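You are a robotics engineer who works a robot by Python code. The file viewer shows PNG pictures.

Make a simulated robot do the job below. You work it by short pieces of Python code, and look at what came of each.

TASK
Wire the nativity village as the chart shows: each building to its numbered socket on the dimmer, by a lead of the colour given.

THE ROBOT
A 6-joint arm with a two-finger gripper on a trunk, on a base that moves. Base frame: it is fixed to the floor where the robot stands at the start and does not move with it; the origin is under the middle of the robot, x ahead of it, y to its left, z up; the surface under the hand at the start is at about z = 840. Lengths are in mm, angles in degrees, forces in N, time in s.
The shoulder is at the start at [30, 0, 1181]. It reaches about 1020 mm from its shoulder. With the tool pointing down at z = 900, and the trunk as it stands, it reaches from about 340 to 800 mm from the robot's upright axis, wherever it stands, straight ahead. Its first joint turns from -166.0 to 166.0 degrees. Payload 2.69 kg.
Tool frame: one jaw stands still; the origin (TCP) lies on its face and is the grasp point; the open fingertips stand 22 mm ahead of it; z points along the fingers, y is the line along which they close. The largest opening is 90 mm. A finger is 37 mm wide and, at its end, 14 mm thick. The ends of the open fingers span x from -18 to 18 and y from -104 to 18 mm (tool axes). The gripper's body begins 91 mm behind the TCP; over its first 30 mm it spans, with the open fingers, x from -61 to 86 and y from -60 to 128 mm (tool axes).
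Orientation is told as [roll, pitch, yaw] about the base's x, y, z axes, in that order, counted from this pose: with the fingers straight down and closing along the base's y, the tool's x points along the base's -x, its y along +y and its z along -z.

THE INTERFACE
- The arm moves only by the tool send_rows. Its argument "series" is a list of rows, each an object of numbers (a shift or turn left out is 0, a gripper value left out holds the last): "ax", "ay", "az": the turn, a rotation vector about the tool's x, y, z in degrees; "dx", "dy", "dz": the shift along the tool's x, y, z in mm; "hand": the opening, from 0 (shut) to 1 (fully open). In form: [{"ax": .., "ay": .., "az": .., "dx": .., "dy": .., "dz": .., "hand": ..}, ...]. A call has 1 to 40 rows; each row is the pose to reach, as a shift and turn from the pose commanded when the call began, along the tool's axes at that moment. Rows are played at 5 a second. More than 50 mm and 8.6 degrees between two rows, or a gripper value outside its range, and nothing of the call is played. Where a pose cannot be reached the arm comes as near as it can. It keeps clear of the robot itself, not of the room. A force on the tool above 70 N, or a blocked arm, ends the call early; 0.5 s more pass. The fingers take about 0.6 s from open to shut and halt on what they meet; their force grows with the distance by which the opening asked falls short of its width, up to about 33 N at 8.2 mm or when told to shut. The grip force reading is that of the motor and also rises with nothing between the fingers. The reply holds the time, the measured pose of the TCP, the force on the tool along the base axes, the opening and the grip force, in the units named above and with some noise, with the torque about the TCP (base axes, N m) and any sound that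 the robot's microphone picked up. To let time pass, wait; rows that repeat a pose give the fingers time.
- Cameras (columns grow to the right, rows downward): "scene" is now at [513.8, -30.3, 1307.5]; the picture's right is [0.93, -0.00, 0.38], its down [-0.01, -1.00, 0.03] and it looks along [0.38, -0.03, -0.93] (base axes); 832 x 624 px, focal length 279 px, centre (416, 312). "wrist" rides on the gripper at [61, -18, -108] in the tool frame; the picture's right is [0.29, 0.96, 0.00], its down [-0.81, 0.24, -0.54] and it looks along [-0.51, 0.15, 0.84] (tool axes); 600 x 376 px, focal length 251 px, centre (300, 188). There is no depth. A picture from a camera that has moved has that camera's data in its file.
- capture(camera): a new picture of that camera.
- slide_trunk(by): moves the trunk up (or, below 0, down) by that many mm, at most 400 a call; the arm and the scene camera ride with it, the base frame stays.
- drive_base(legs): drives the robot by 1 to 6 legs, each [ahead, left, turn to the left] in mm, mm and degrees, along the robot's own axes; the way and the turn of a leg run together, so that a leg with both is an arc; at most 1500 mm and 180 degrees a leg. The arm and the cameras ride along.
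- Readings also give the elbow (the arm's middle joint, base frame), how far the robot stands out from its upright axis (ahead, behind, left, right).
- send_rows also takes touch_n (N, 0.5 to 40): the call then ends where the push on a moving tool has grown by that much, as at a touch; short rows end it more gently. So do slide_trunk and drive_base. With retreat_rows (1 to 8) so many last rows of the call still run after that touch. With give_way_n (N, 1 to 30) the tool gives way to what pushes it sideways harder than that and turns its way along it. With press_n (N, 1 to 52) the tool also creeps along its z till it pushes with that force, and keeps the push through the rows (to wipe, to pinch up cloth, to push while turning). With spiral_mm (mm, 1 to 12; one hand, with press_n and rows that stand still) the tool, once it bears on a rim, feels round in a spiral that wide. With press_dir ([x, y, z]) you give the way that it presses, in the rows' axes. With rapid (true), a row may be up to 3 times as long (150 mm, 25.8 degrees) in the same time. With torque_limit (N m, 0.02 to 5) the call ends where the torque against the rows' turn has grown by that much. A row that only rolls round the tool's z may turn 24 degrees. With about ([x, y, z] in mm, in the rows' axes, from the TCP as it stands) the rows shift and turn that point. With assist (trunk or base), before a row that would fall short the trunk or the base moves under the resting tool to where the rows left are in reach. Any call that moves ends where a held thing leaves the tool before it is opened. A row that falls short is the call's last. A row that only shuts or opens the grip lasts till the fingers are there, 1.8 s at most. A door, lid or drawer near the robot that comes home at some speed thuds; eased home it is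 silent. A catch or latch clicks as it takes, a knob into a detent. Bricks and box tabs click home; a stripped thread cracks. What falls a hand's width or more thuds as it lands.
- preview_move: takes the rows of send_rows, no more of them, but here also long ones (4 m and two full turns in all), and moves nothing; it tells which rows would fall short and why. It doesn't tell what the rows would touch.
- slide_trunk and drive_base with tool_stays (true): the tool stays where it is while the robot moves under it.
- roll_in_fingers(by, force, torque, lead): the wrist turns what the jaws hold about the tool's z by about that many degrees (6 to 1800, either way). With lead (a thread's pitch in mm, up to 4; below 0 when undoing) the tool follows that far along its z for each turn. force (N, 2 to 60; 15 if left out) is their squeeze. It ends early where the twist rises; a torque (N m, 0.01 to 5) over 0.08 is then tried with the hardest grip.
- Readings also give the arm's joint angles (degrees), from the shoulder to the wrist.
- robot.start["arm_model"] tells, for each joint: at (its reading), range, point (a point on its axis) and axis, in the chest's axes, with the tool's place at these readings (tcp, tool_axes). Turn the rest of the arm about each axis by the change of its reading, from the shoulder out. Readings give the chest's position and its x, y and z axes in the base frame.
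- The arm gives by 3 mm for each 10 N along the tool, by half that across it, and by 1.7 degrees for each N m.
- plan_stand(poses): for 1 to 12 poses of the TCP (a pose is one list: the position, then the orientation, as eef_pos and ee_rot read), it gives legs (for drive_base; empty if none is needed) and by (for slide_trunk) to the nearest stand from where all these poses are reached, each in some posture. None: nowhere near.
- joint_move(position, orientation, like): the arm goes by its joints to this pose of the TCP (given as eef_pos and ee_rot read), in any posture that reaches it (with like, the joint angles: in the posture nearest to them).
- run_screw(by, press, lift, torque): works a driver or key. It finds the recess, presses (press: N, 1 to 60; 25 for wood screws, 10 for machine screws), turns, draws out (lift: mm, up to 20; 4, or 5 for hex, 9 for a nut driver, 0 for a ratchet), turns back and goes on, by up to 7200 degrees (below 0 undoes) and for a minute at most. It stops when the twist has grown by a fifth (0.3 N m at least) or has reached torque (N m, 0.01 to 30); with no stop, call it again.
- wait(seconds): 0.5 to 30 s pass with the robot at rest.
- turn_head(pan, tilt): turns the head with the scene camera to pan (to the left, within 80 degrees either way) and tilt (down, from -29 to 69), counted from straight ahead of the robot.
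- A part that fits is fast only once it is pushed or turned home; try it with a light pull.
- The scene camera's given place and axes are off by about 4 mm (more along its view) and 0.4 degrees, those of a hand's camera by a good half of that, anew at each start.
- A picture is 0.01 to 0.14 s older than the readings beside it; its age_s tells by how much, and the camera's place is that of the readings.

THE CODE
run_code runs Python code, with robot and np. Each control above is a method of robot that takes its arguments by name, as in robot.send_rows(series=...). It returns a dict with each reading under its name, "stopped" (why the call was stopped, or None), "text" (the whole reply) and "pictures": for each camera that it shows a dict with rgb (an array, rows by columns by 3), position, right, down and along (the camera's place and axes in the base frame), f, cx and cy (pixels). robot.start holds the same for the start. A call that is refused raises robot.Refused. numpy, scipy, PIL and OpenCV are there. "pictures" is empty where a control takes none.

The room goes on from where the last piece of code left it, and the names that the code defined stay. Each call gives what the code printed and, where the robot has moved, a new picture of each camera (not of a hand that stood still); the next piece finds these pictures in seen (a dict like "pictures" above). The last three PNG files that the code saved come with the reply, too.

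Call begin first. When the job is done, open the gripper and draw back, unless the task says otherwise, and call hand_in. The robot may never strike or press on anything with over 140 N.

Request:
begin()

```text
The code runs in /workdir/runs/start0.
time: 0.0
eef_pos: [478.6, -143.1, 1229.1]
ee_rot: [-0.1, 0.1, 0.0]
force: [-0.2, 0.8, -0.5]
torque: [-0.01, 0.05, -0.03]
opening: 89.8
finger_force: 0.0
joint angles: [17.6, 9.6, 0.0, 102.7, 0.0, 67.6, -17.6]
elbow: [129.0, -31.0, 1576.1]
trunk travel left (down, up): [-250.0, 290.0]
robot x, y, heading: [0.9, -0.6, -0.1]
stands out: [552.0, 270.0, 270.0, 270.0]
chest position: [2.4, -0.8, 1180.3]
chest axes: [[1.0, 0.0, -0.0023], [0.0, 1.0, 0.0006], [0.0023, -0.0006, 1.0]]
head pan, tilt: [-22.3, 1.7]
at 0 s; pictures: scene, wrist
```

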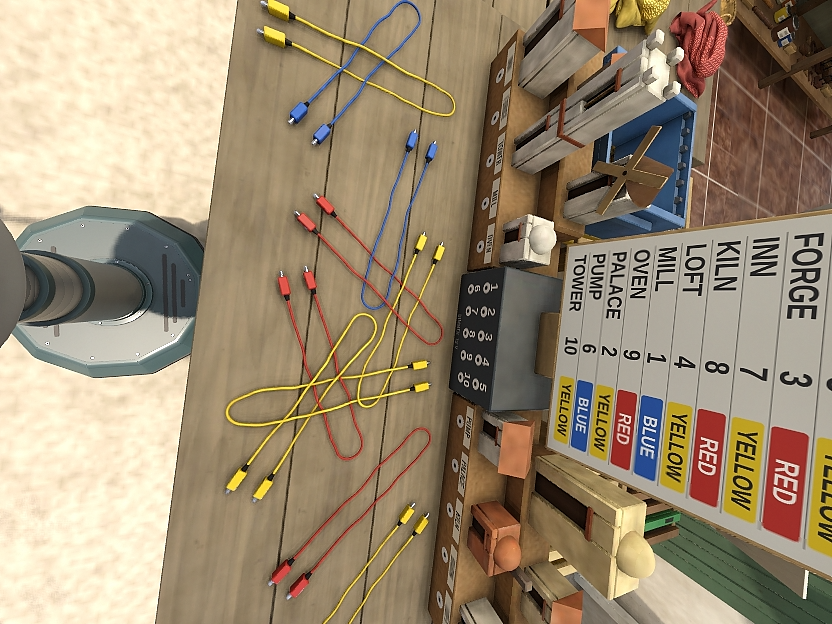

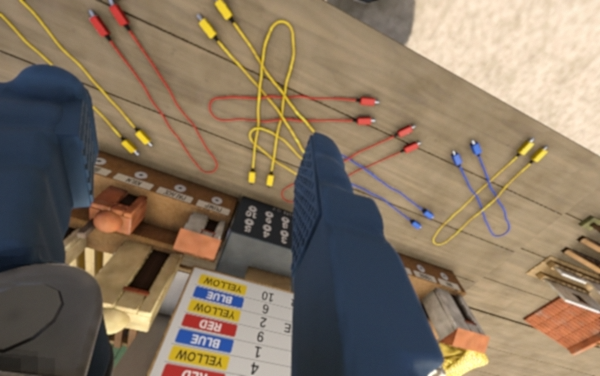

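```python
import os, json
from PIL import Image
print(os.getcwd(), os.listdir('.'))
s=robot.start
for k,v in s.items():
    if k!='pictures': print(k, v)
for c,p in s['pictures'].items():
    print(c,{k:(v if k!='rgb' else v.shape) for k,v in p.items()})
im=Image.fromarray(s['pictures']['scene']['rgb']).rotate(90,expand=True)
im=im.resize((im.width*2,im.height*2),Image.LANCZOS); im.save('a.png')
print([m for m in dir(robot) if not m.startswith('_')])
```

```text
/workdir/runs/start0 ['now.json', '.link', '.new', '.mark', '.shown', 'printed.txt', 'pics']
stopped None
text time: 0.0
eef_pos: [478.6, -143.1, 1229.1]
ee_rot: [-0.1, 0.1, 0.0]
force: [-0.2, 0.8, -0.5]
torque: [-0.01, 0.05, -0.03]
opening: 89.8
finger_force: 0.0
joint angles: [17.6, 9.6, 0.0, 102.7, 0.0, 67.6, -17.6]
elbow: [129.0, -31.0, 1576.1]
trunk travel left (down, up): [-250.0, 290.0]
robot x, y, heading: [0.9, -0.6, -0.1]
stands out: [552.0, 270.0, 270.0, 270.0]
chest position: [2.4, -0.8, 1180.3]
chest axes: [[1.0, 0.0, -0.0023], [0.0, 1.0, 0.0006], [0.0023, -0.0006, 1.0]]
head pan, tilt: [-22.3, 1.7]
time 0.0
eef_pos [478.6, -143.1, 1229.1]
ee_rot [-0.1, 0.1, 0.0]
force [-0.2, 0.8, -0.5]
torque [-0.01, 0.05, -0.03]
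opening 89.8
finger_force 0.0
joint angles [17.6, 9.6, 0.0, 102.7, 0.0, 67.6, -17.6]
elbow [129.0, -31.0, 1576.1]
trunk travel left (down, up) [-250.0, 290.0]
robot x, y, heading [0.9, -0.6, -0.1]
stands out [552.0, 270.0, 270.0, 270.0]
chest position [2.4, -0.8, 1180.3]
chest axes [[1.0, 0.0, -0.0023], [0.0, 1.0, 0.0006], [0.0023, -0.0006, 1.0]]
head pan, tilt [-22.3, 1.7]
arm_model {'at': [17.64, 9.55, 0.0, 102.75, 0.01, 67.63, -17.64], 'range': [[-164.0, 164.0], [-84.0, 118.0], [0.0, 0.0], [2.0, 147.0], [-164.0, 164.0], [-115.0, 115.0], [-172.0, 172.0]], 'point': [[27.7, 0.6, -172.4], [27.3, 0.7, 0.7], [46.3, -5.3, 120.8], [127.7, -31.2, 394.4], [247.7, -69.4, 385.8], [472.4, -140.8, 289.8], [472.7, -140.9, 219.8]], 'axis': [[0.0023, -0.0006, -1.0], [0.303, 0.953, 0.0001], [0.0, 0.0, 0.0], [0.303, 0.953, 0.0001], [0.8826, -0.2805, -0.3773], [0.3031, 0.953, 0.0003], [0.0036, -0.0008, -1.0]], 'slides': [False, False, False, False, False, False, False], 'tcp': [473.2, -141.0, 51.8], 'tool_axes': [[-1.0, 0.0001, -0.0036], [0.0001, 1.0, -0.0008], [0.0036, -0.0008, -1.0]]}
scene {'position': array([ 513.8,  -30.3, 1307.5]), 'right': array([ 9.254e-01, -2.000e-04,  3.791e-01]), 'down': array([-0.0113, -0.9996,  0.027 ]), 'along': array([ 0.3789, -0.0293, -0.925 ]), 'f': 278.8, 'cx': 416.0, 'cy': 312.0, 'age_s': 0.022, 'rgb': (624, 832, 3)}
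wrist {'position': array([ 419.1, -159.9, 1337.1]), 'right': array([-2.888e-01,  9.574e-01,  7.000e-04]), 'down': array([0.8081, 0.2434, 0.5363]), 'along': array([ 0.5133,  0.1555, -0.844 ]), 'f': 250.6, 'cx': 300.0, 'cy': 188.0, 'age_s': 0.045, 'rgb': (376, 600, 3)}
['Refused', 'start']
at 0 s; pictures: a.png
```

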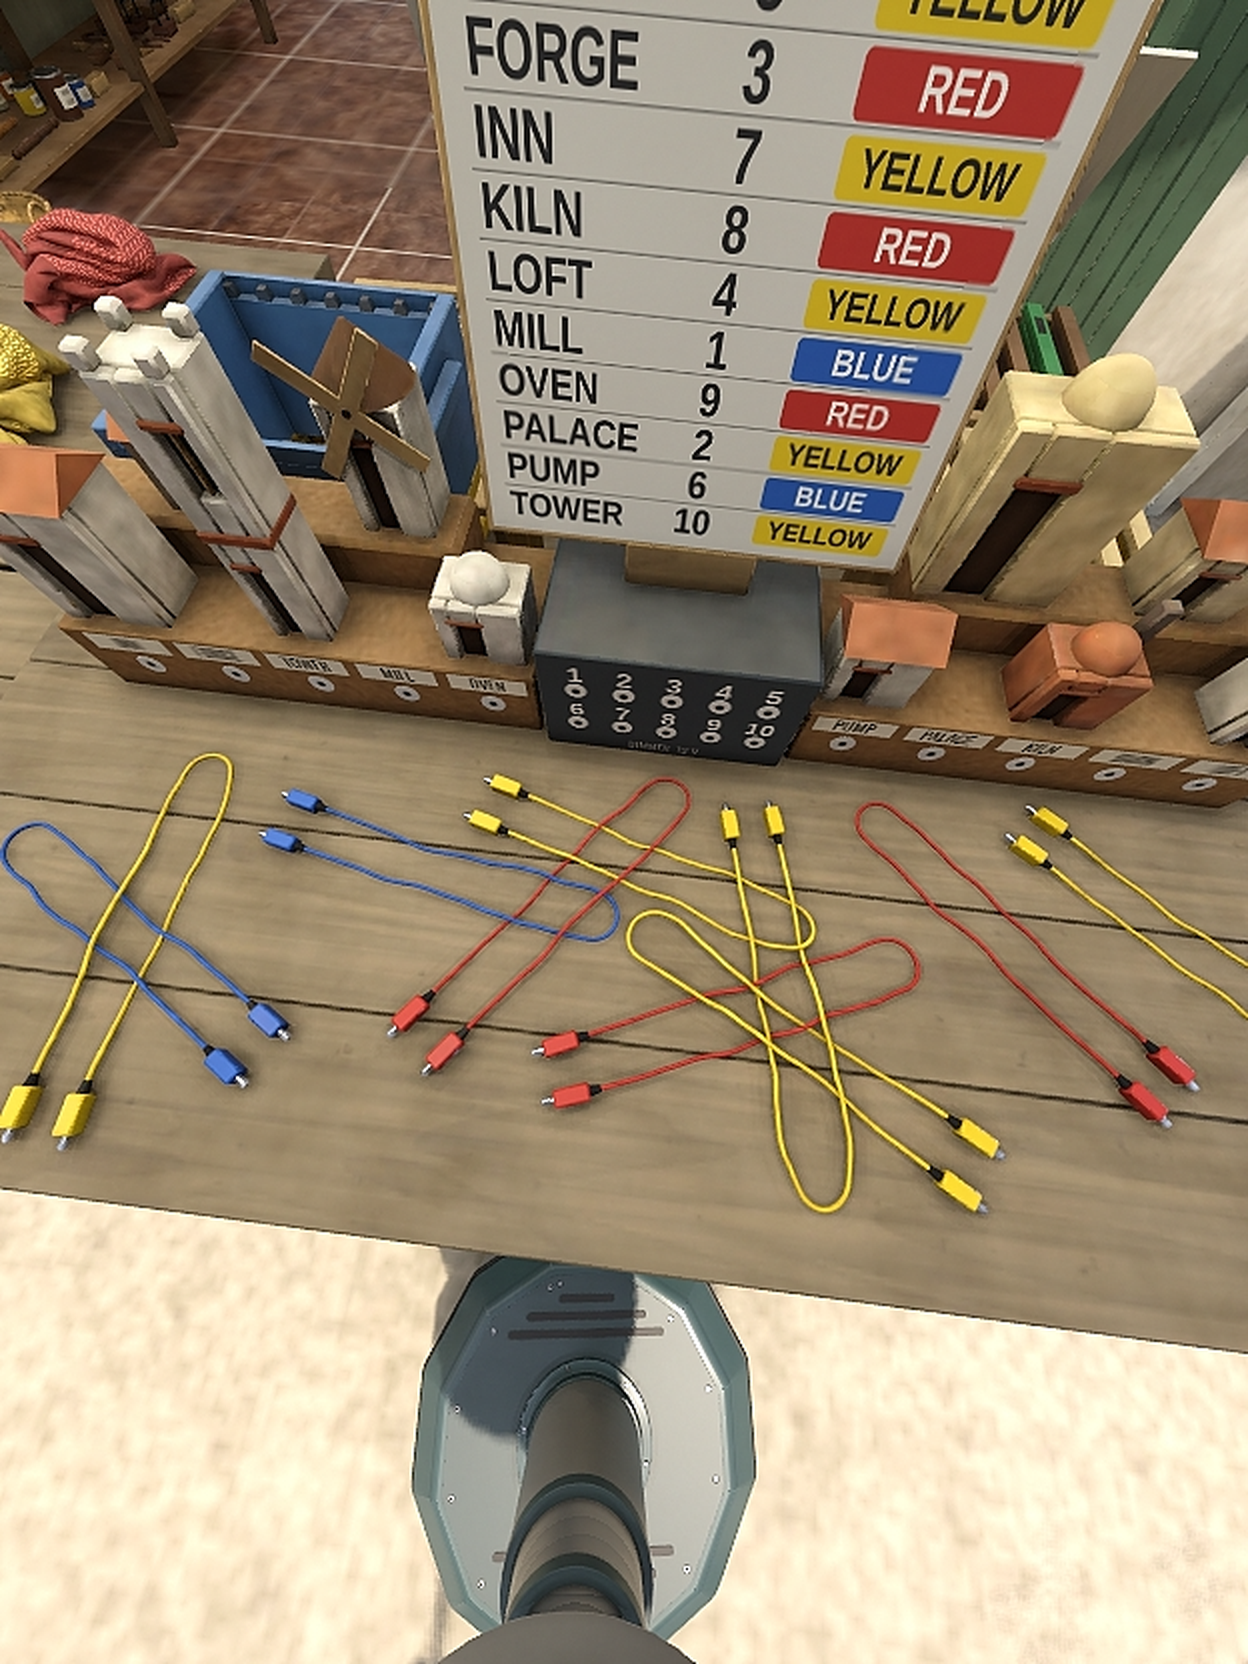

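```python
import cv2
from scipy.spatial.transform import Rotation as Rot
R0=np.diag([-1.,1,-1])
def Rof(rpy): return Rot.from_euler('xyz',rpy,degrees=True).as_matrix()@R0
def rpyof(R): return Rot.from_matrix(R@R0.T).as_euler('xyz',degrees=True)
def ray(p,u,v):
    d=np.array(p['along'])+np.array(p['right'])*(u-p['cx'])/p['f']+np.array(p['down'])*(v-p['cy'])/p['f']
    return d/np.linalg.norm(d)
def onz(p,u,v,z):
    d=ray(p,u,v); o=np.array(p['position']); return o+d*(z-o[2])/d[2]
def proj(p,X):
    X=np.asarray(X,float)-np.array(p['position']); w=X@np.array(p['along'])
    return np.stack([p['cx']+p['f']*(X@np.array(p['right']))/w,p['cy']+p['f']*(X@np.array(p['down']))/w],-1)
def show(p,name,rot=90,s=2):
    im=Image.fromarray(p['rgb']).rotate(rot,expand=True)
    im.resize((int(im.width*s),int(im.height*s)),Image.LANCZOS).save(name)
PICS={'s0':robot.start['pictures']['scene']}
for n,(pan,tilt) in {'a':(-60,0),'b':(-35,-29),'c':(-35,30)}.items():
    r=robot.turn_head(pan=pan,tilt=tilt)
    print(r['text'])
    p=r['pictures']['scene'] if r['pictures'] else robot.capture(camera='scene')['pictures']['scene']
    PICS[n]=p
    print({k:v for k,v in p.items() if k!='rgb'})
    show(p,n+'.png',s=1.6)
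```

```text
time: 1.4
eef_pos: [478.9, -142.8, 1228.9]
ee_rot: [0.0, 0.1, 0.0]
force: [0.3, -0.4, -0.4]
torque: [0.01, 0.0, 0.01]
opening: 89.8
finger_force: 0.1
joint angles: [17.6, 9.6, 0.0, 102.7, 0.0, 67.7, -17.6]
elbow: [130.8, -32.9, 1578.6]
trunk travel left (down, up): [-250.0, 290.0]
robot x, y, heading: [0.9, -0.6, -0.1]
stands out: [574.0, 270.0, 270.0, 270.0]
chest position: [2.4, -0.8, 1180.3]
chest axes: [[1.0, 0.0, -0.0023], [0.0, 1.0, 0.0006], [0.0023, -0.0006, 1.0]]
head pan, tilt: [-60.0, -0.1]
{'position': array([ 558.3,  -27.2, 1346.7]), 'right': array([ 0.5019, -0.0009,  0.8649]), 'down': array([ 0.0014, -1.    , -0.0019]), 'along': array([ 0.8649,  0.0022, -0.5019]), 'f': 278.8, 'cx': 416.0, 'cy': 312.0, 'age_s': 0.022}
time: 2.8
eef_pos: [478.9, -142.8, 1229.0]
ee_rot: [0.0, 0.1, 0.0]
force: [-0.2, -0.3, -0.1]
torque: [-0.01, -0.01, 0.0]
opening: 89.8
finger_force: 0.1
joint angles: [17.6, 9.6, 0.0, 102.7, 0.0, 67.7, -17.6]
elbow: [130.8, -32.9, 1578.6]
trunk travel left (down, up): [-250.0, 290.0]
robot x, y, heading: [0.9, -0.6, -0.1]
stands out: [557.0, 270.0, 270.0, 270.0]
chest position: [2.4, -0.8, 1180.3]
chest axes: [[1.0, 0.0, -0.0023], [0.0, 1.0, 0.0006], [0.0023, -0.0006, 1.0]]
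head pan, tilt: [-35.1, -28.6]
{'position': array([ 518.4,   13.3, 1336.6]), 'right': array([ 8.195e-01, -6.000e-04,  5.730e-01]), 'down': array([ 0.2744, -0.8775, -0.3933]), 'along': array([ 0.5031,  0.4796, -0.719 ]), 'f': 278.8, 'cx': 416.0, 'cy': 312.0, 'age_s': 0.047}
time: 4.5
eef_pos: [478.9, -142.8, 1228.9]
ee_rot: [0.0, 0.1, 0.0]
force: [-0.3, -0.4, 0.4]
torque: [0.01, 0.01, 0.01]
opening: 89.8
finger_force: 0.0
joint angles: [17.6, 9.6, 0.0, 102.7, 0.0, 67.7, -17.6]
elbow: [130.8, -32.9, 1578.6]
trunk travel left (down, up): [-250.0, 290.0]
robot x, y, heading: [0.9, -0.6, -0.1]
stands out: [567.0, 270.0, 270.0, 270.0]
chest position: [2.4, -0.8, 1180.3]
chest axes: [[1.0, 0.0, -0.0023], [0.0, 1.0, 0.0006], [0.0023, -0.0006, 1.0]]
head pan, tilt: [-35.1, 30.0]
{'position': array([ 531.9,  -76.2, 1317.4]), 'right': array([ 8.196e-01, -7.000e-04,  5.729e-01]), 'down': array([-0.2862, -0.8668,  0.4084]), 'along': array([ 0.4963, -0.4987, -0.7106]), 'f': 278.8, 'cx': 416.0, 'cy': 312.0, 'age_s': 0.02}
at 4 s; pictures: scene, wrist, a.png, b.png, c.png
```

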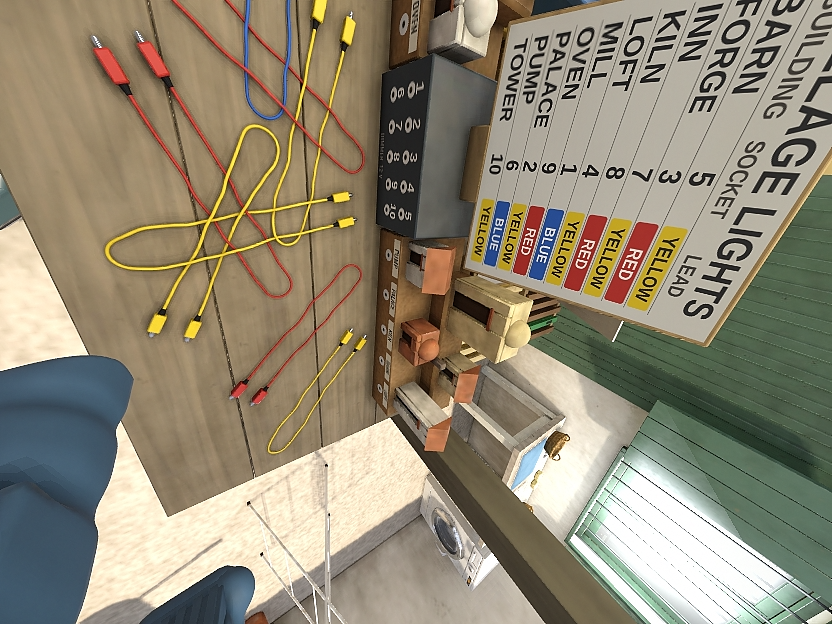

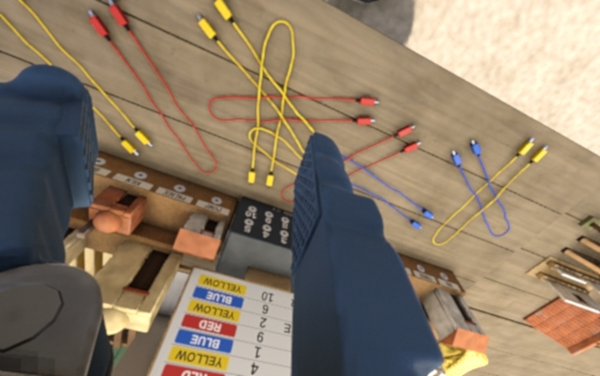

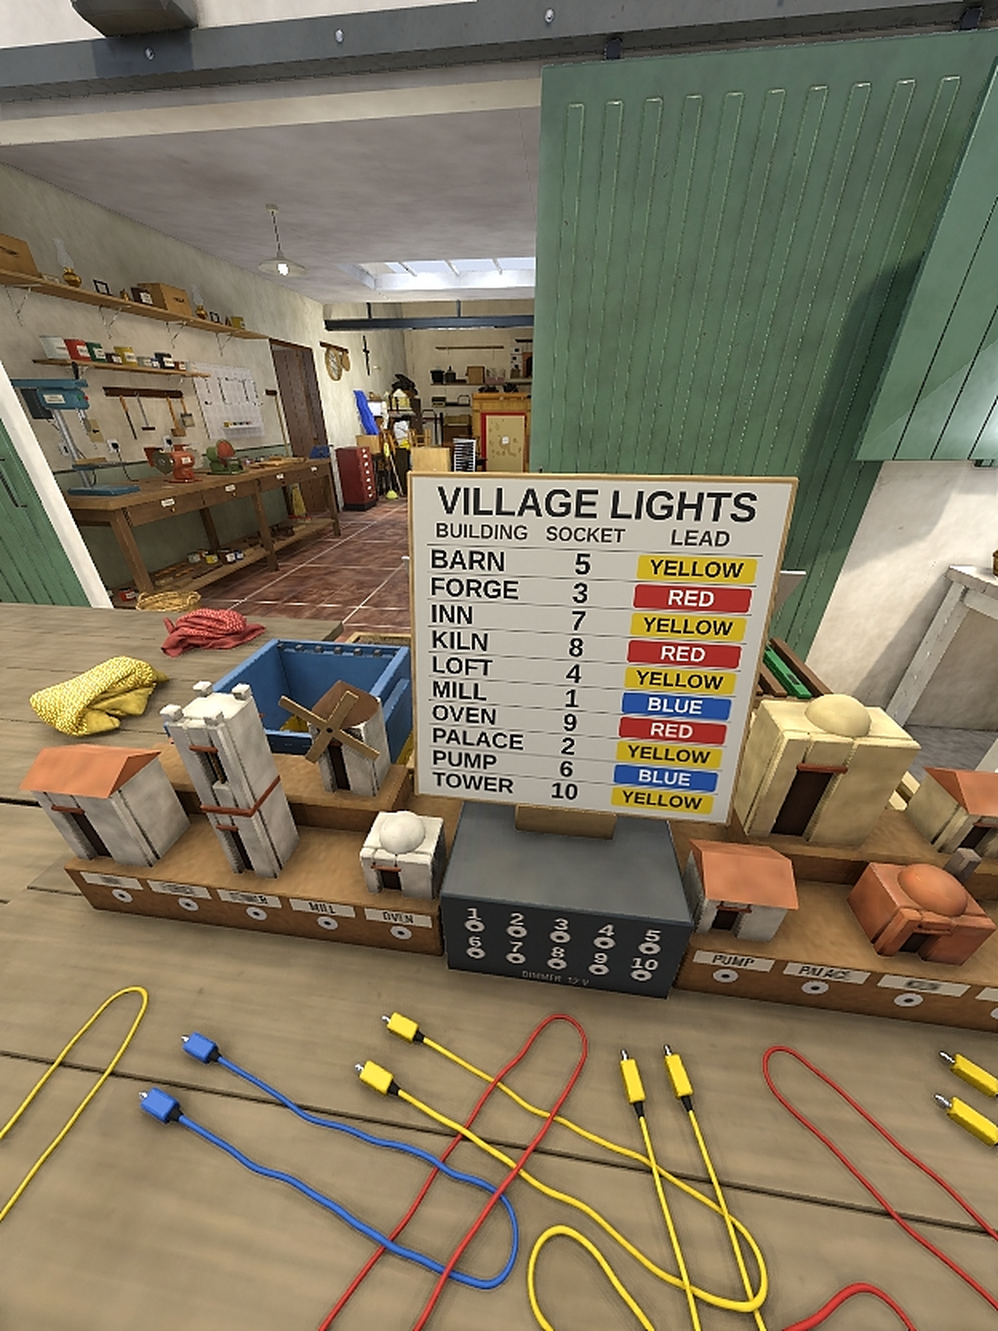

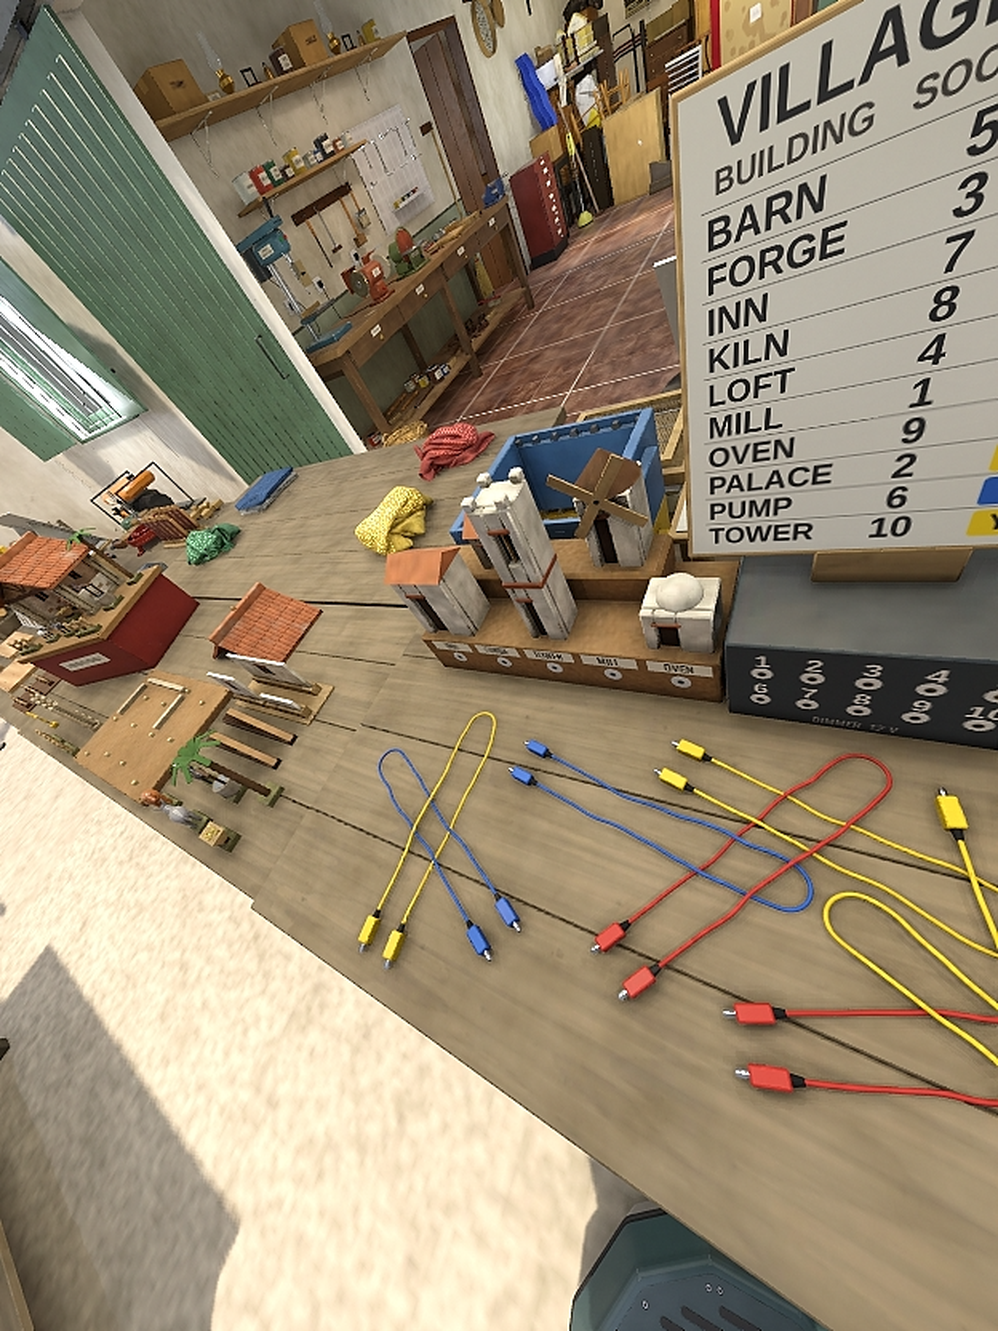

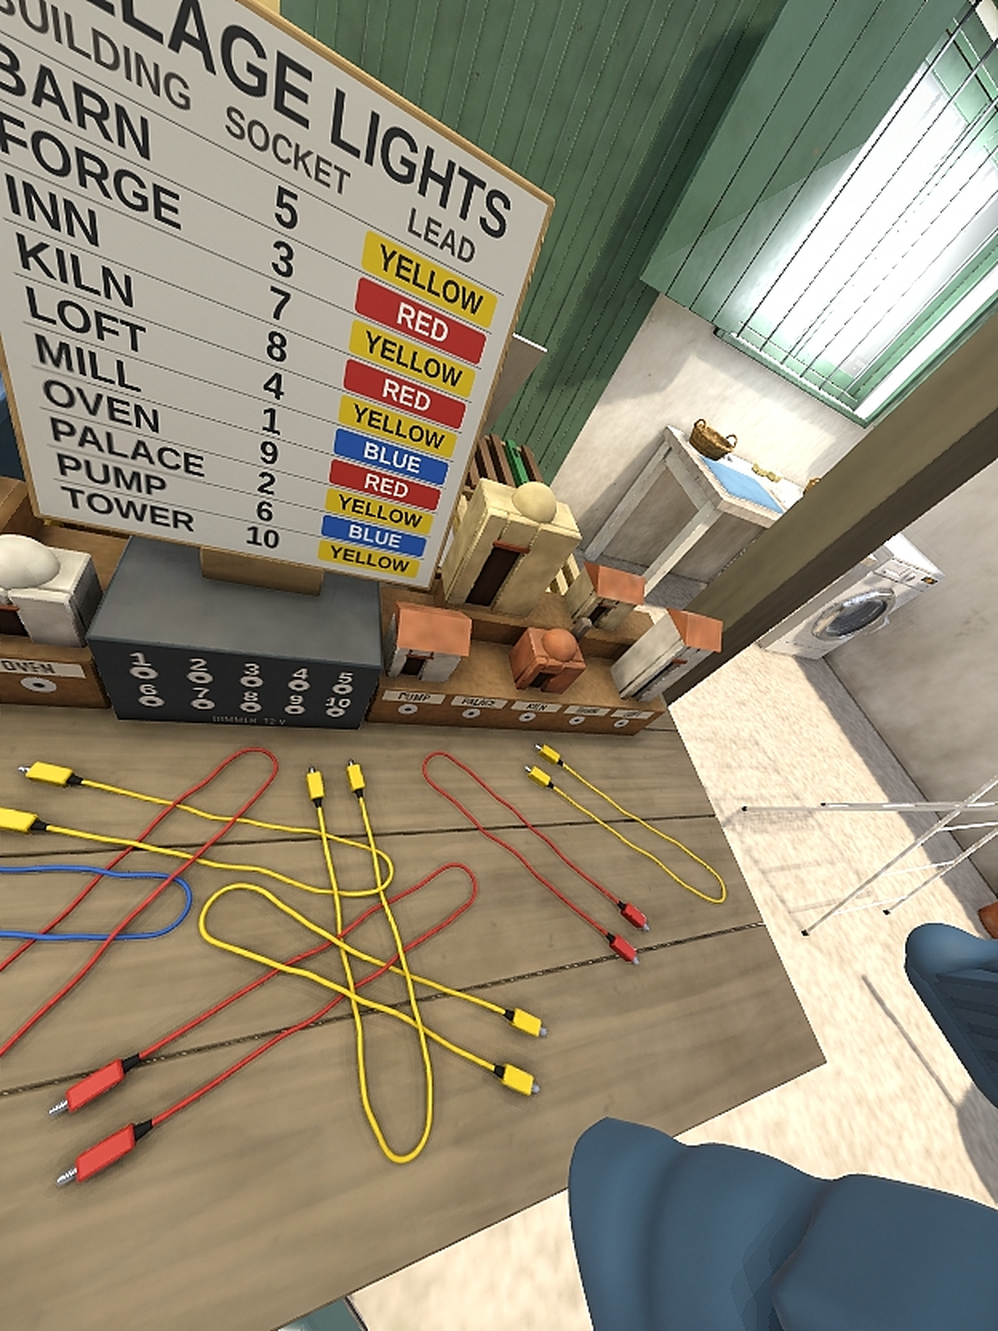

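```python
def cap(c='scene'):
    return robot.capture(camera=c)['pictures'][c]
def head(pan,tilt):
    r=robot.turn_head(pan=pan,tilt=tilt); return cap()
PICS['d']=head(-10,0)
r=robot.slide_trunk(by=-230); print(r['text'])
PICS['e']=head(-50,0); show(PICS['e'],'a.png')
PICS['f']=head(-45,-29); show(PICS['f'],'b.png')
PICS['g']=head(-45,35); show(PICS['g'],'c.png')
for n in 'efg': print(PICS[n]['position'])
```

```text
time: 9.2
eef_pos: [477.5, -141.8, 1000.7]
ee_rot: [0.0, 0.1, 0.0]
force: [0.0, 0.4, -0.6]
torque: [0.01, 0.0, 0.01]
opening: 89.8
finger_force: 0.0
joint angles: [17.6, 9.7, 0.0, 102.7, 0.0, 67.6, -17.6]
elbow: [131.7, -34.9, 1346.2]
trunk travel left (down, up): [-20.0, 520.0]
robot x, y, heading: [0.9, -0.6, -0.1]
stands out: [537.0, 270.0, 270.0, 270.0]
chest position: [2.6, -0.7, 952.7]
chest axes: [[1.0, 0.0, -0.0022], [0.0, 1.0, 0.0006], [0.0022, -0.0006, 1.0]]
head pan, tilt: [-10.0, 0.0]
[ 548.7  -27.4 1104.2]
[ 526.9   13.2 1114.6]
[ 541.7  -84.2 1099.6]
at 14 s; pictures: scene, wrist, a.png, b.png, c.png
```

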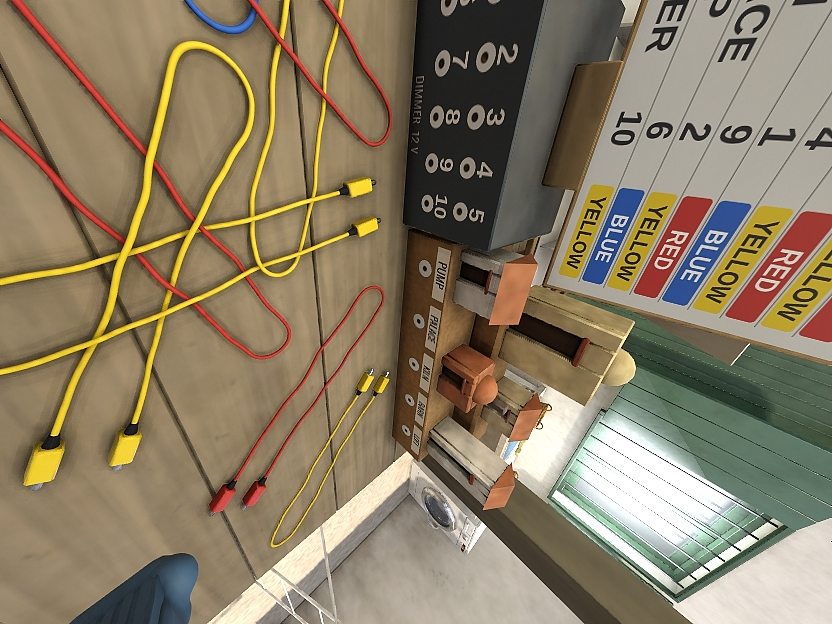

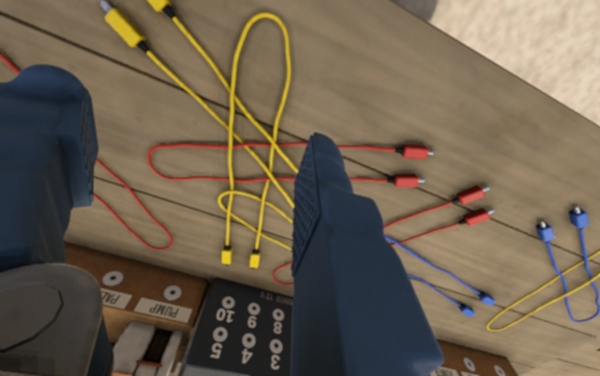

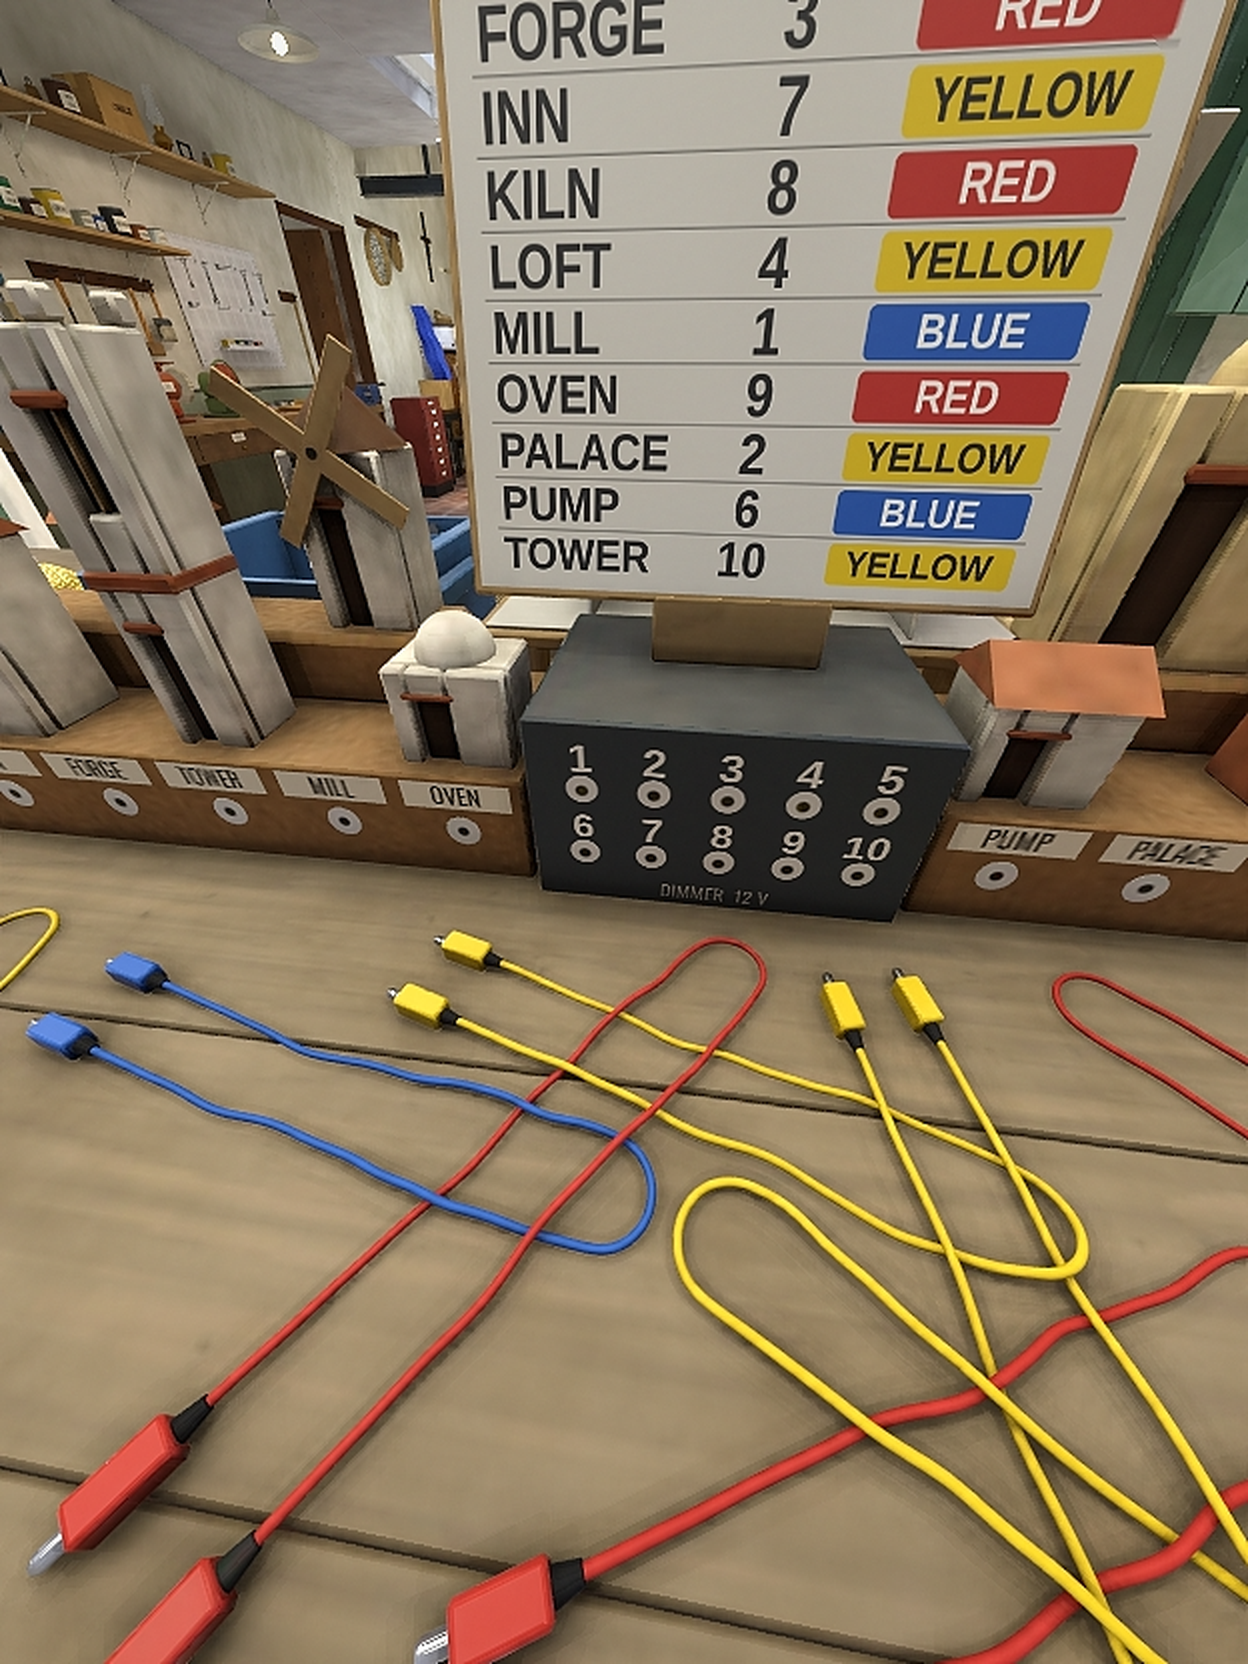

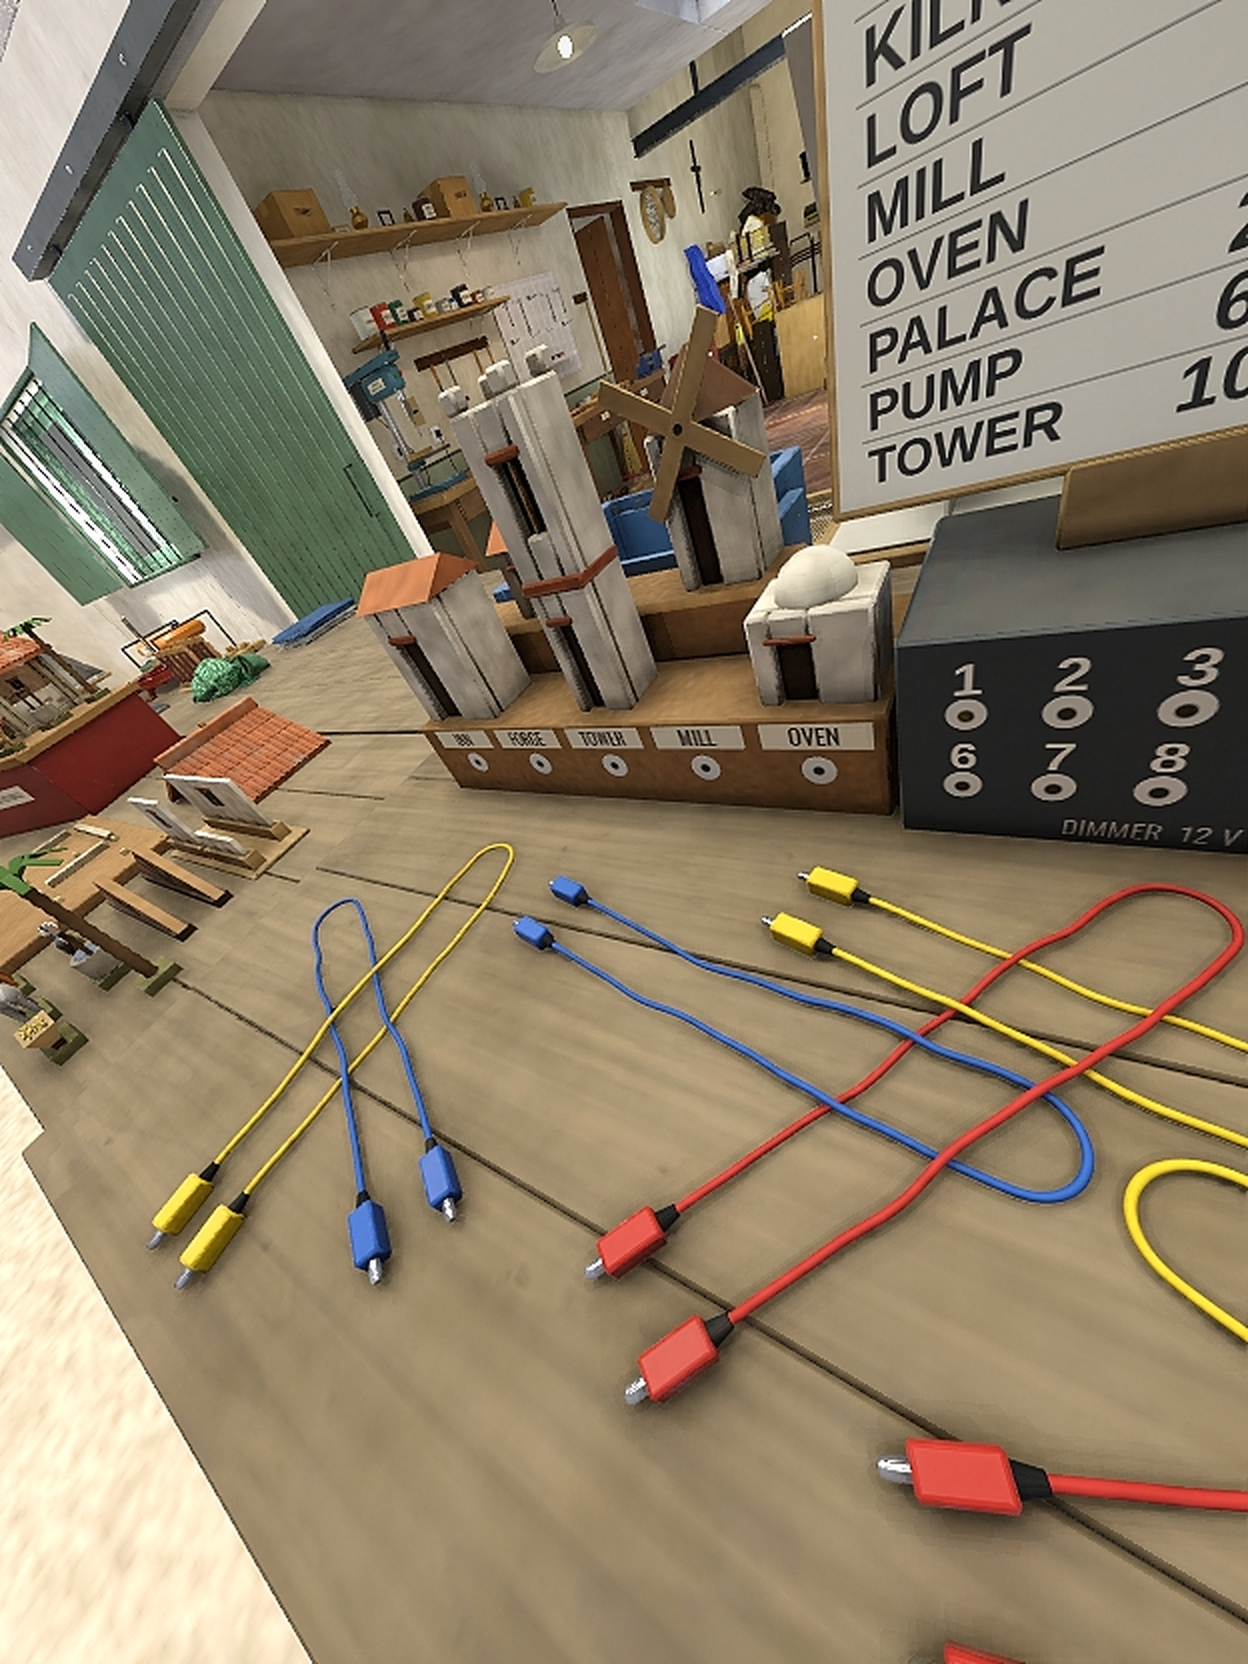

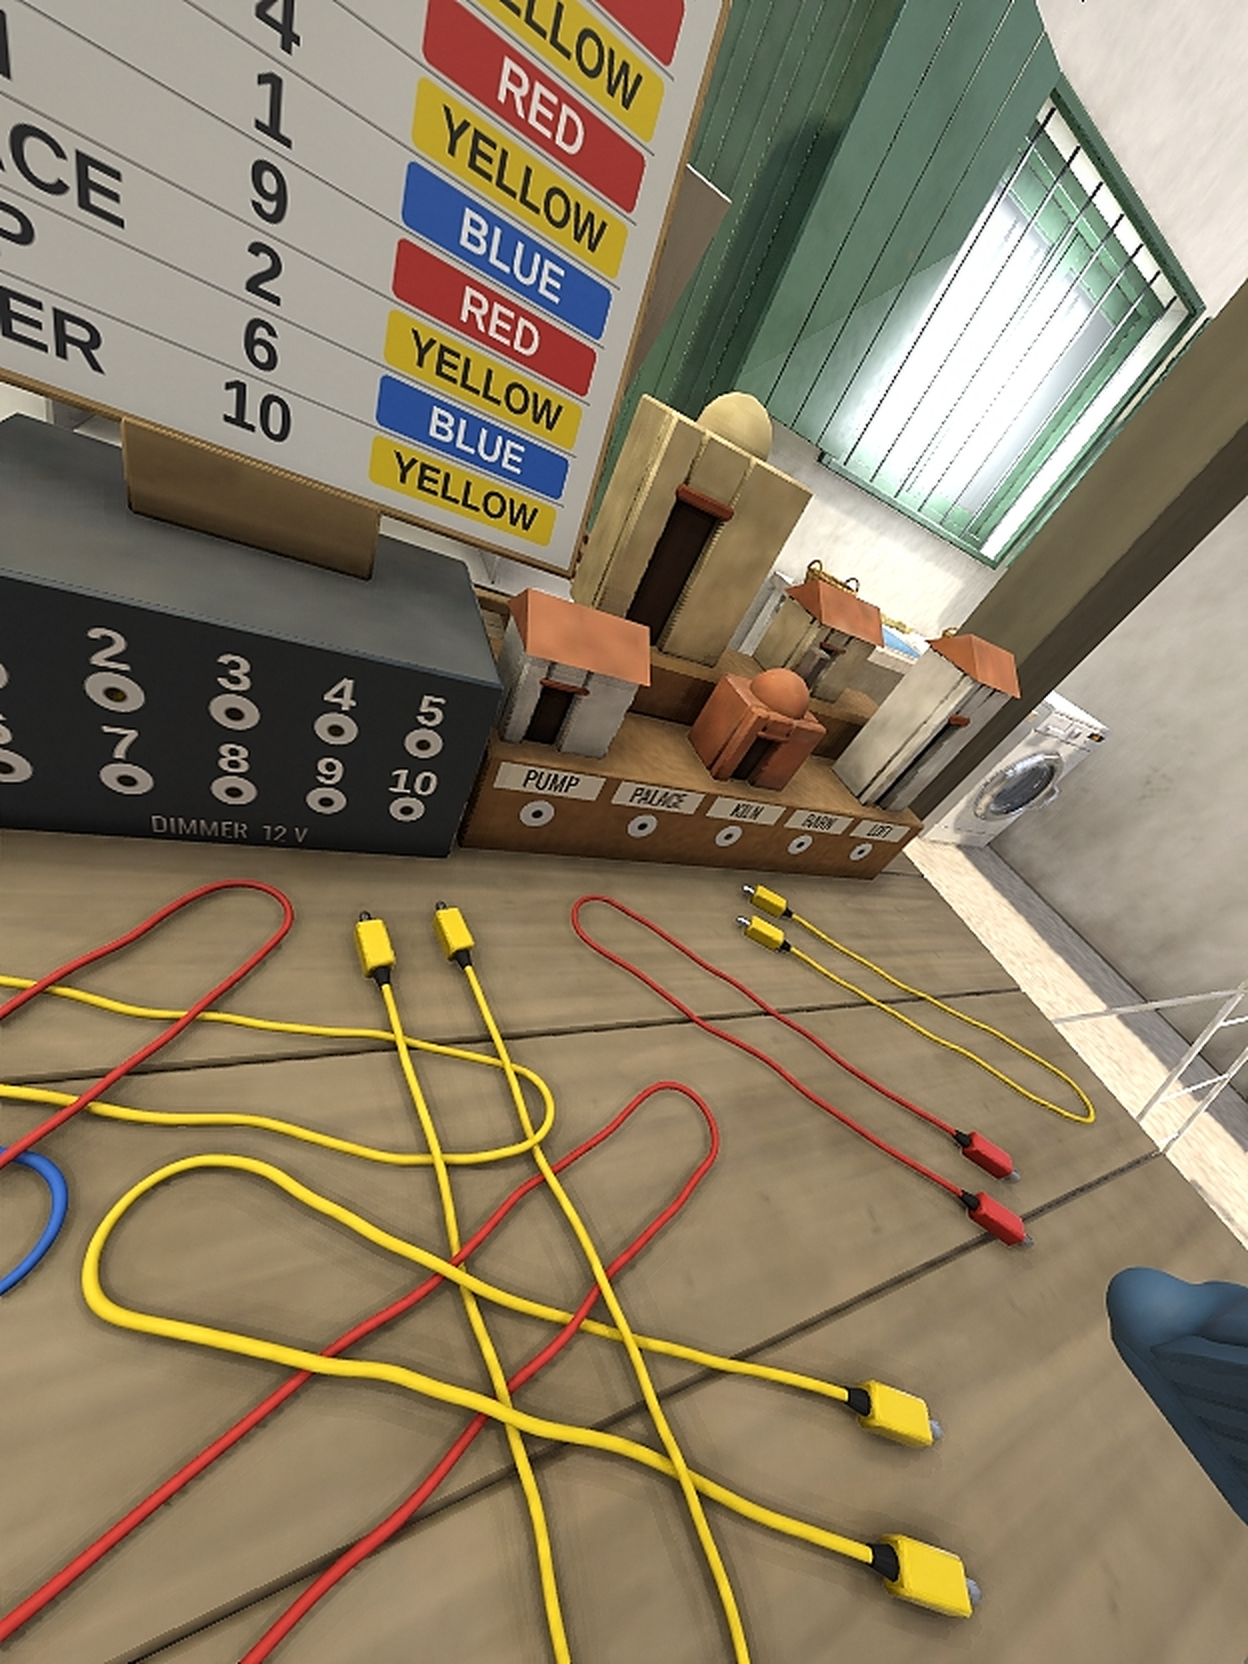

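```python
def uv(x,y,s=2): return (832-y/s, x/s)
def tri(obs):
    A=np.zeros((3,3));b=np.zeros(3)
    for p,(u,v) in obs:
        d=ray(p,u,v);M=np.eye(3)-np.outer(d,d);A+=M;b+=M@np.array(p['position'])
    X=np.linalg.solve(A,b)
    return X,[np.round(proj(p,X)-np.array(q),1) for p,q in obs]
P=PICS
O={
'1':[('s0',(575,690,2)),('e',(581,790,2)),('f',(965,714,2)),('a',(474,926,1.6))],
'3':[('s0',(672,701,2)),('e',(727,800,2)),('f',(1187,709,2)),('g',(234,714,2)),('a',(560,936,1.6))],
'5':[('s0',(768,712,2)),('e',(881,811,2)),('g',(423,744,2)),('a',(650,947,1.6))],
'6':[('s0',(577,722,2)),('e',(584,851,2)),('f',(962,784,2)),('a',(475,953,1.6))],
'8':[('s0',(665,732,2)),('e',(717,863,2)),('f',(1160,791,2)),('g',(232,790,2)),('a',(556,963,1.6))],
'10':[('s0',(756,743,2)),('e',(857,875,2)),('g',(406,809,2)),('a',(641,975,1.6))],
'INN':[('s0',(150,664,2)),('e',(15,794,2)),('f',(478,763,2)),('a',(122,893,1.6))],
'TOWER':[('s0',(320,683,2)),('e',(229,811,2)),('f',(614,765,2)),('a',(256,913,1.6))],
'OVEN':[('s0',(492,703,2)),('e',(463,831,2)),('f',(819,770,2)),('a',(401,933,1.6))],
'PUMP':[('s0',(842,744,2)),('e',(995,876,2)),('g',(536,813,2)),('a',(725,975,1.6))],
'KILN':[('s0',(1019,764,2)),('g',(728,836,2)),('a',(908,1000,1.6)),('c',(528,717,1.6))],
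'LOFT':[('s0',(1202,785,2)),('g',(861,852,2)),('c',(620,724,1.6))],
'dimBL':[('s0',(548,739,2)),('e',(541,889,2)),('f',(904,828,2))],
'dimBR':[('s0',(779,765,2)),('e',(892,921,2)),('g',(447,856,2))],
'dimTL':[('s0',(535,650,2)),('e',(522,720,2)),('f',(897,646,2))],
'dimTR':[('s0',(824,681,2)),('e',(970,748,2)),('g',(502,686,2))],
}
for k,o in O.items():
    X,e=tri([(P[n],uv(*q)) for n,q in o]); print(k,X.round(1),[list(a) for a in e])
def topview(p,x0=330,x1=850,y0=-650,y1=650,z=843,s=1.2):
    ys=y1-(np.arange(int((y1-y0)*s))+.5)/s; xs=x1-(np.arange(int((x1-x0)*s))+.5)/s
    Y,X=np.meshgrid(ys,xs); W=np.stack([X,Y,np.full_like(X,z)],-1)
    q=proj(p,W)-.5
    im=cv2.remap(p['rgb'],q[...,0].astype('f4'),q[...,1].astype('f4'),cv2.INTER_CUBIC)
    return im
def grid(im,x0=330,x1=850,y0=-650,y1=650,s=1.2,step=100):
    im=im.copy()
    for x in range(int(np.ceil(x0/step))*step,int(x1),step):
        r=int((x1-x)*s); cv2.line(im,(0,r),(12,r),(255,255,255),1); cv2.putText(im,str(x),(14,r+4),0,.45,(255,255,255),1)
        for y in range(int(np.ceil(y0/step))*step,int(y1),step):
            cv2.drawMarker(im,(int((y1-y)*s),r),(255,255,255),0,7,1)
    for y in range(int(np.ceil(y0/step))*step,int(y1),step):
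        c=int((y1-y)*s); cv2.putText(im,str(y),(c-15,im.shape[0]-5),0,.45,(255,255,255),1)
    return im
Image.fromarray(grid(topview(P['d']))).save('a.png')
```

```text
1 [797.8  -3.  924.7] [[np.float64(0.2), np.float64(-0.2)], [np.float64(0.2), np.float64(-0.6)], [np.float64(-0.3), np.float64(0.4)], [np.float64(-0.1), np.float64(0.4)]]
3 [789.2 -83.  923.6] [[np.float64(0.6), np.float64(-0.3)], [np.float64(-0.3), np.float64(0.3)], [np.float64(-0.2), np.float64(0.9)], [np.float64(-0.1), np.float64(-1.5)], [np.float64(-0.2), np.float64(0.5)]]
5 [ 778.9 -162.4  924.1] [[np.float64(0.7), np.float64(0.1)], [np.float64(-0.3), np.float64(0.5)], [np.float64(-0.1), np.float64(-0.7)], [np.float64(-0.5), np.float64(0.1)]]
6 [796.2  -2.7 880.6] [[np.float64(0.3), np.float64(-0.0)], [np.float64(-0.2), np.float64(-0.5)], [np.float64(0.0), np.float64(-0.0)], [np.float64(-0.3), np.float64(0.4)]]
8 [787.5 -82.  879.5] [[np.float64(0.6), np.float64(0.1)], [np.float64(0.2), np.float64(0.2)], [np.float64(0.1), np.float64(-0.1)], [np.float64(-1.0), np.float64(-1.6)], [np.float64(-0.4), np.float64(0.6)]]
10 [ 776.6 -161.5  879.9] [[np.float64(0.8), np.float64(-0.8)], [np.float64(-0.0), np.float64(1.0)], [np.float64(-0.7), np.float64(-0.4)], [np.float64(-0.5), np.float64(0.7)]]
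INN [863.5 398.9 872.7] [[np.float64(0.7), np.float64(-0.5)], [np.float64(-0.9), np.float64(-0.0)], [np.float64(0.4), np.float64(-0.0)], [np.float64(-0.5), np.float64(0.2)]]
TOWER [838.8 234.5 877.3] [[np.float64(0.2), np.float64(-0.0)], [np.float64(-0.5), np.float64(-0.6)], [np.float64(0.2), np.float64(0.0)], [np.float64(0.1), np.float64(0.4)]]
OVEN [816.8  74.7 878.9] [[np.float64(0.2), np.float64(0.2)], [np.float64(-0.2), np.float64(-0.6)], [np.float64(0.0), np.float64(-0.1)], [np.float64(-0.0), np.float64(0.2)]]
PUMP [ 777.1 -241.   878.4] [[np.float64(0.9), np.float64(-0.3)], [np.float64(-0.1), np.float64(0.8)], [np.float64(-0.6), np.float64(-0.3)], [np.float64(-0.7), np.float64(0.3)]]
KILN [ 757.7 -401.   876.2] [[np.float64(0.6), np.float64(0.2)], [np.float64(-0.5), np.float64(0.2)], [np.float64(-0.6), np.float64(0.9)], [np.float64(0.1), np.float64(-0.6)]]
LOFT [ 735.5 -556.8  877.2] [[np.float64(0.1), np.float64(-2.0)], [np.float64(-0.2), np.float64(0.6)], [np.float64(0.2), np.float64(0.7)]]
dimBL [801.   26.8 842.7] [[np.float64(0.0), np.float64(0.2)], [np.float64(-0.4), np.float64(-0.1)], [np.float64(0.4), np.float64(-0.1)]]
dimBR [ 774.5 -192.6  842.7] [[np.float64(0.5), np.float64(-0.8)], [np.float64(0.0), np.float64(1.2)], [np.float64(-0.7), np.float64(0.2)]]
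dimTL [806.4  25.9 962.7] [[np.float64(0.2), np.float64(-0.3)], [np.float64(-0.2), np.float64(-0.4)], [np.float64(0.0), np.float64(1.0)]]
dimTR [ 779.6 -194.3  962.8] [[np.float64(0.3), np.float64(-0.4)], [np.float64(0.5), np.float64(1.0)], [np.float64(-0.8), np.float64(-0.2)]]
at 14 s; pictures: a.png
```

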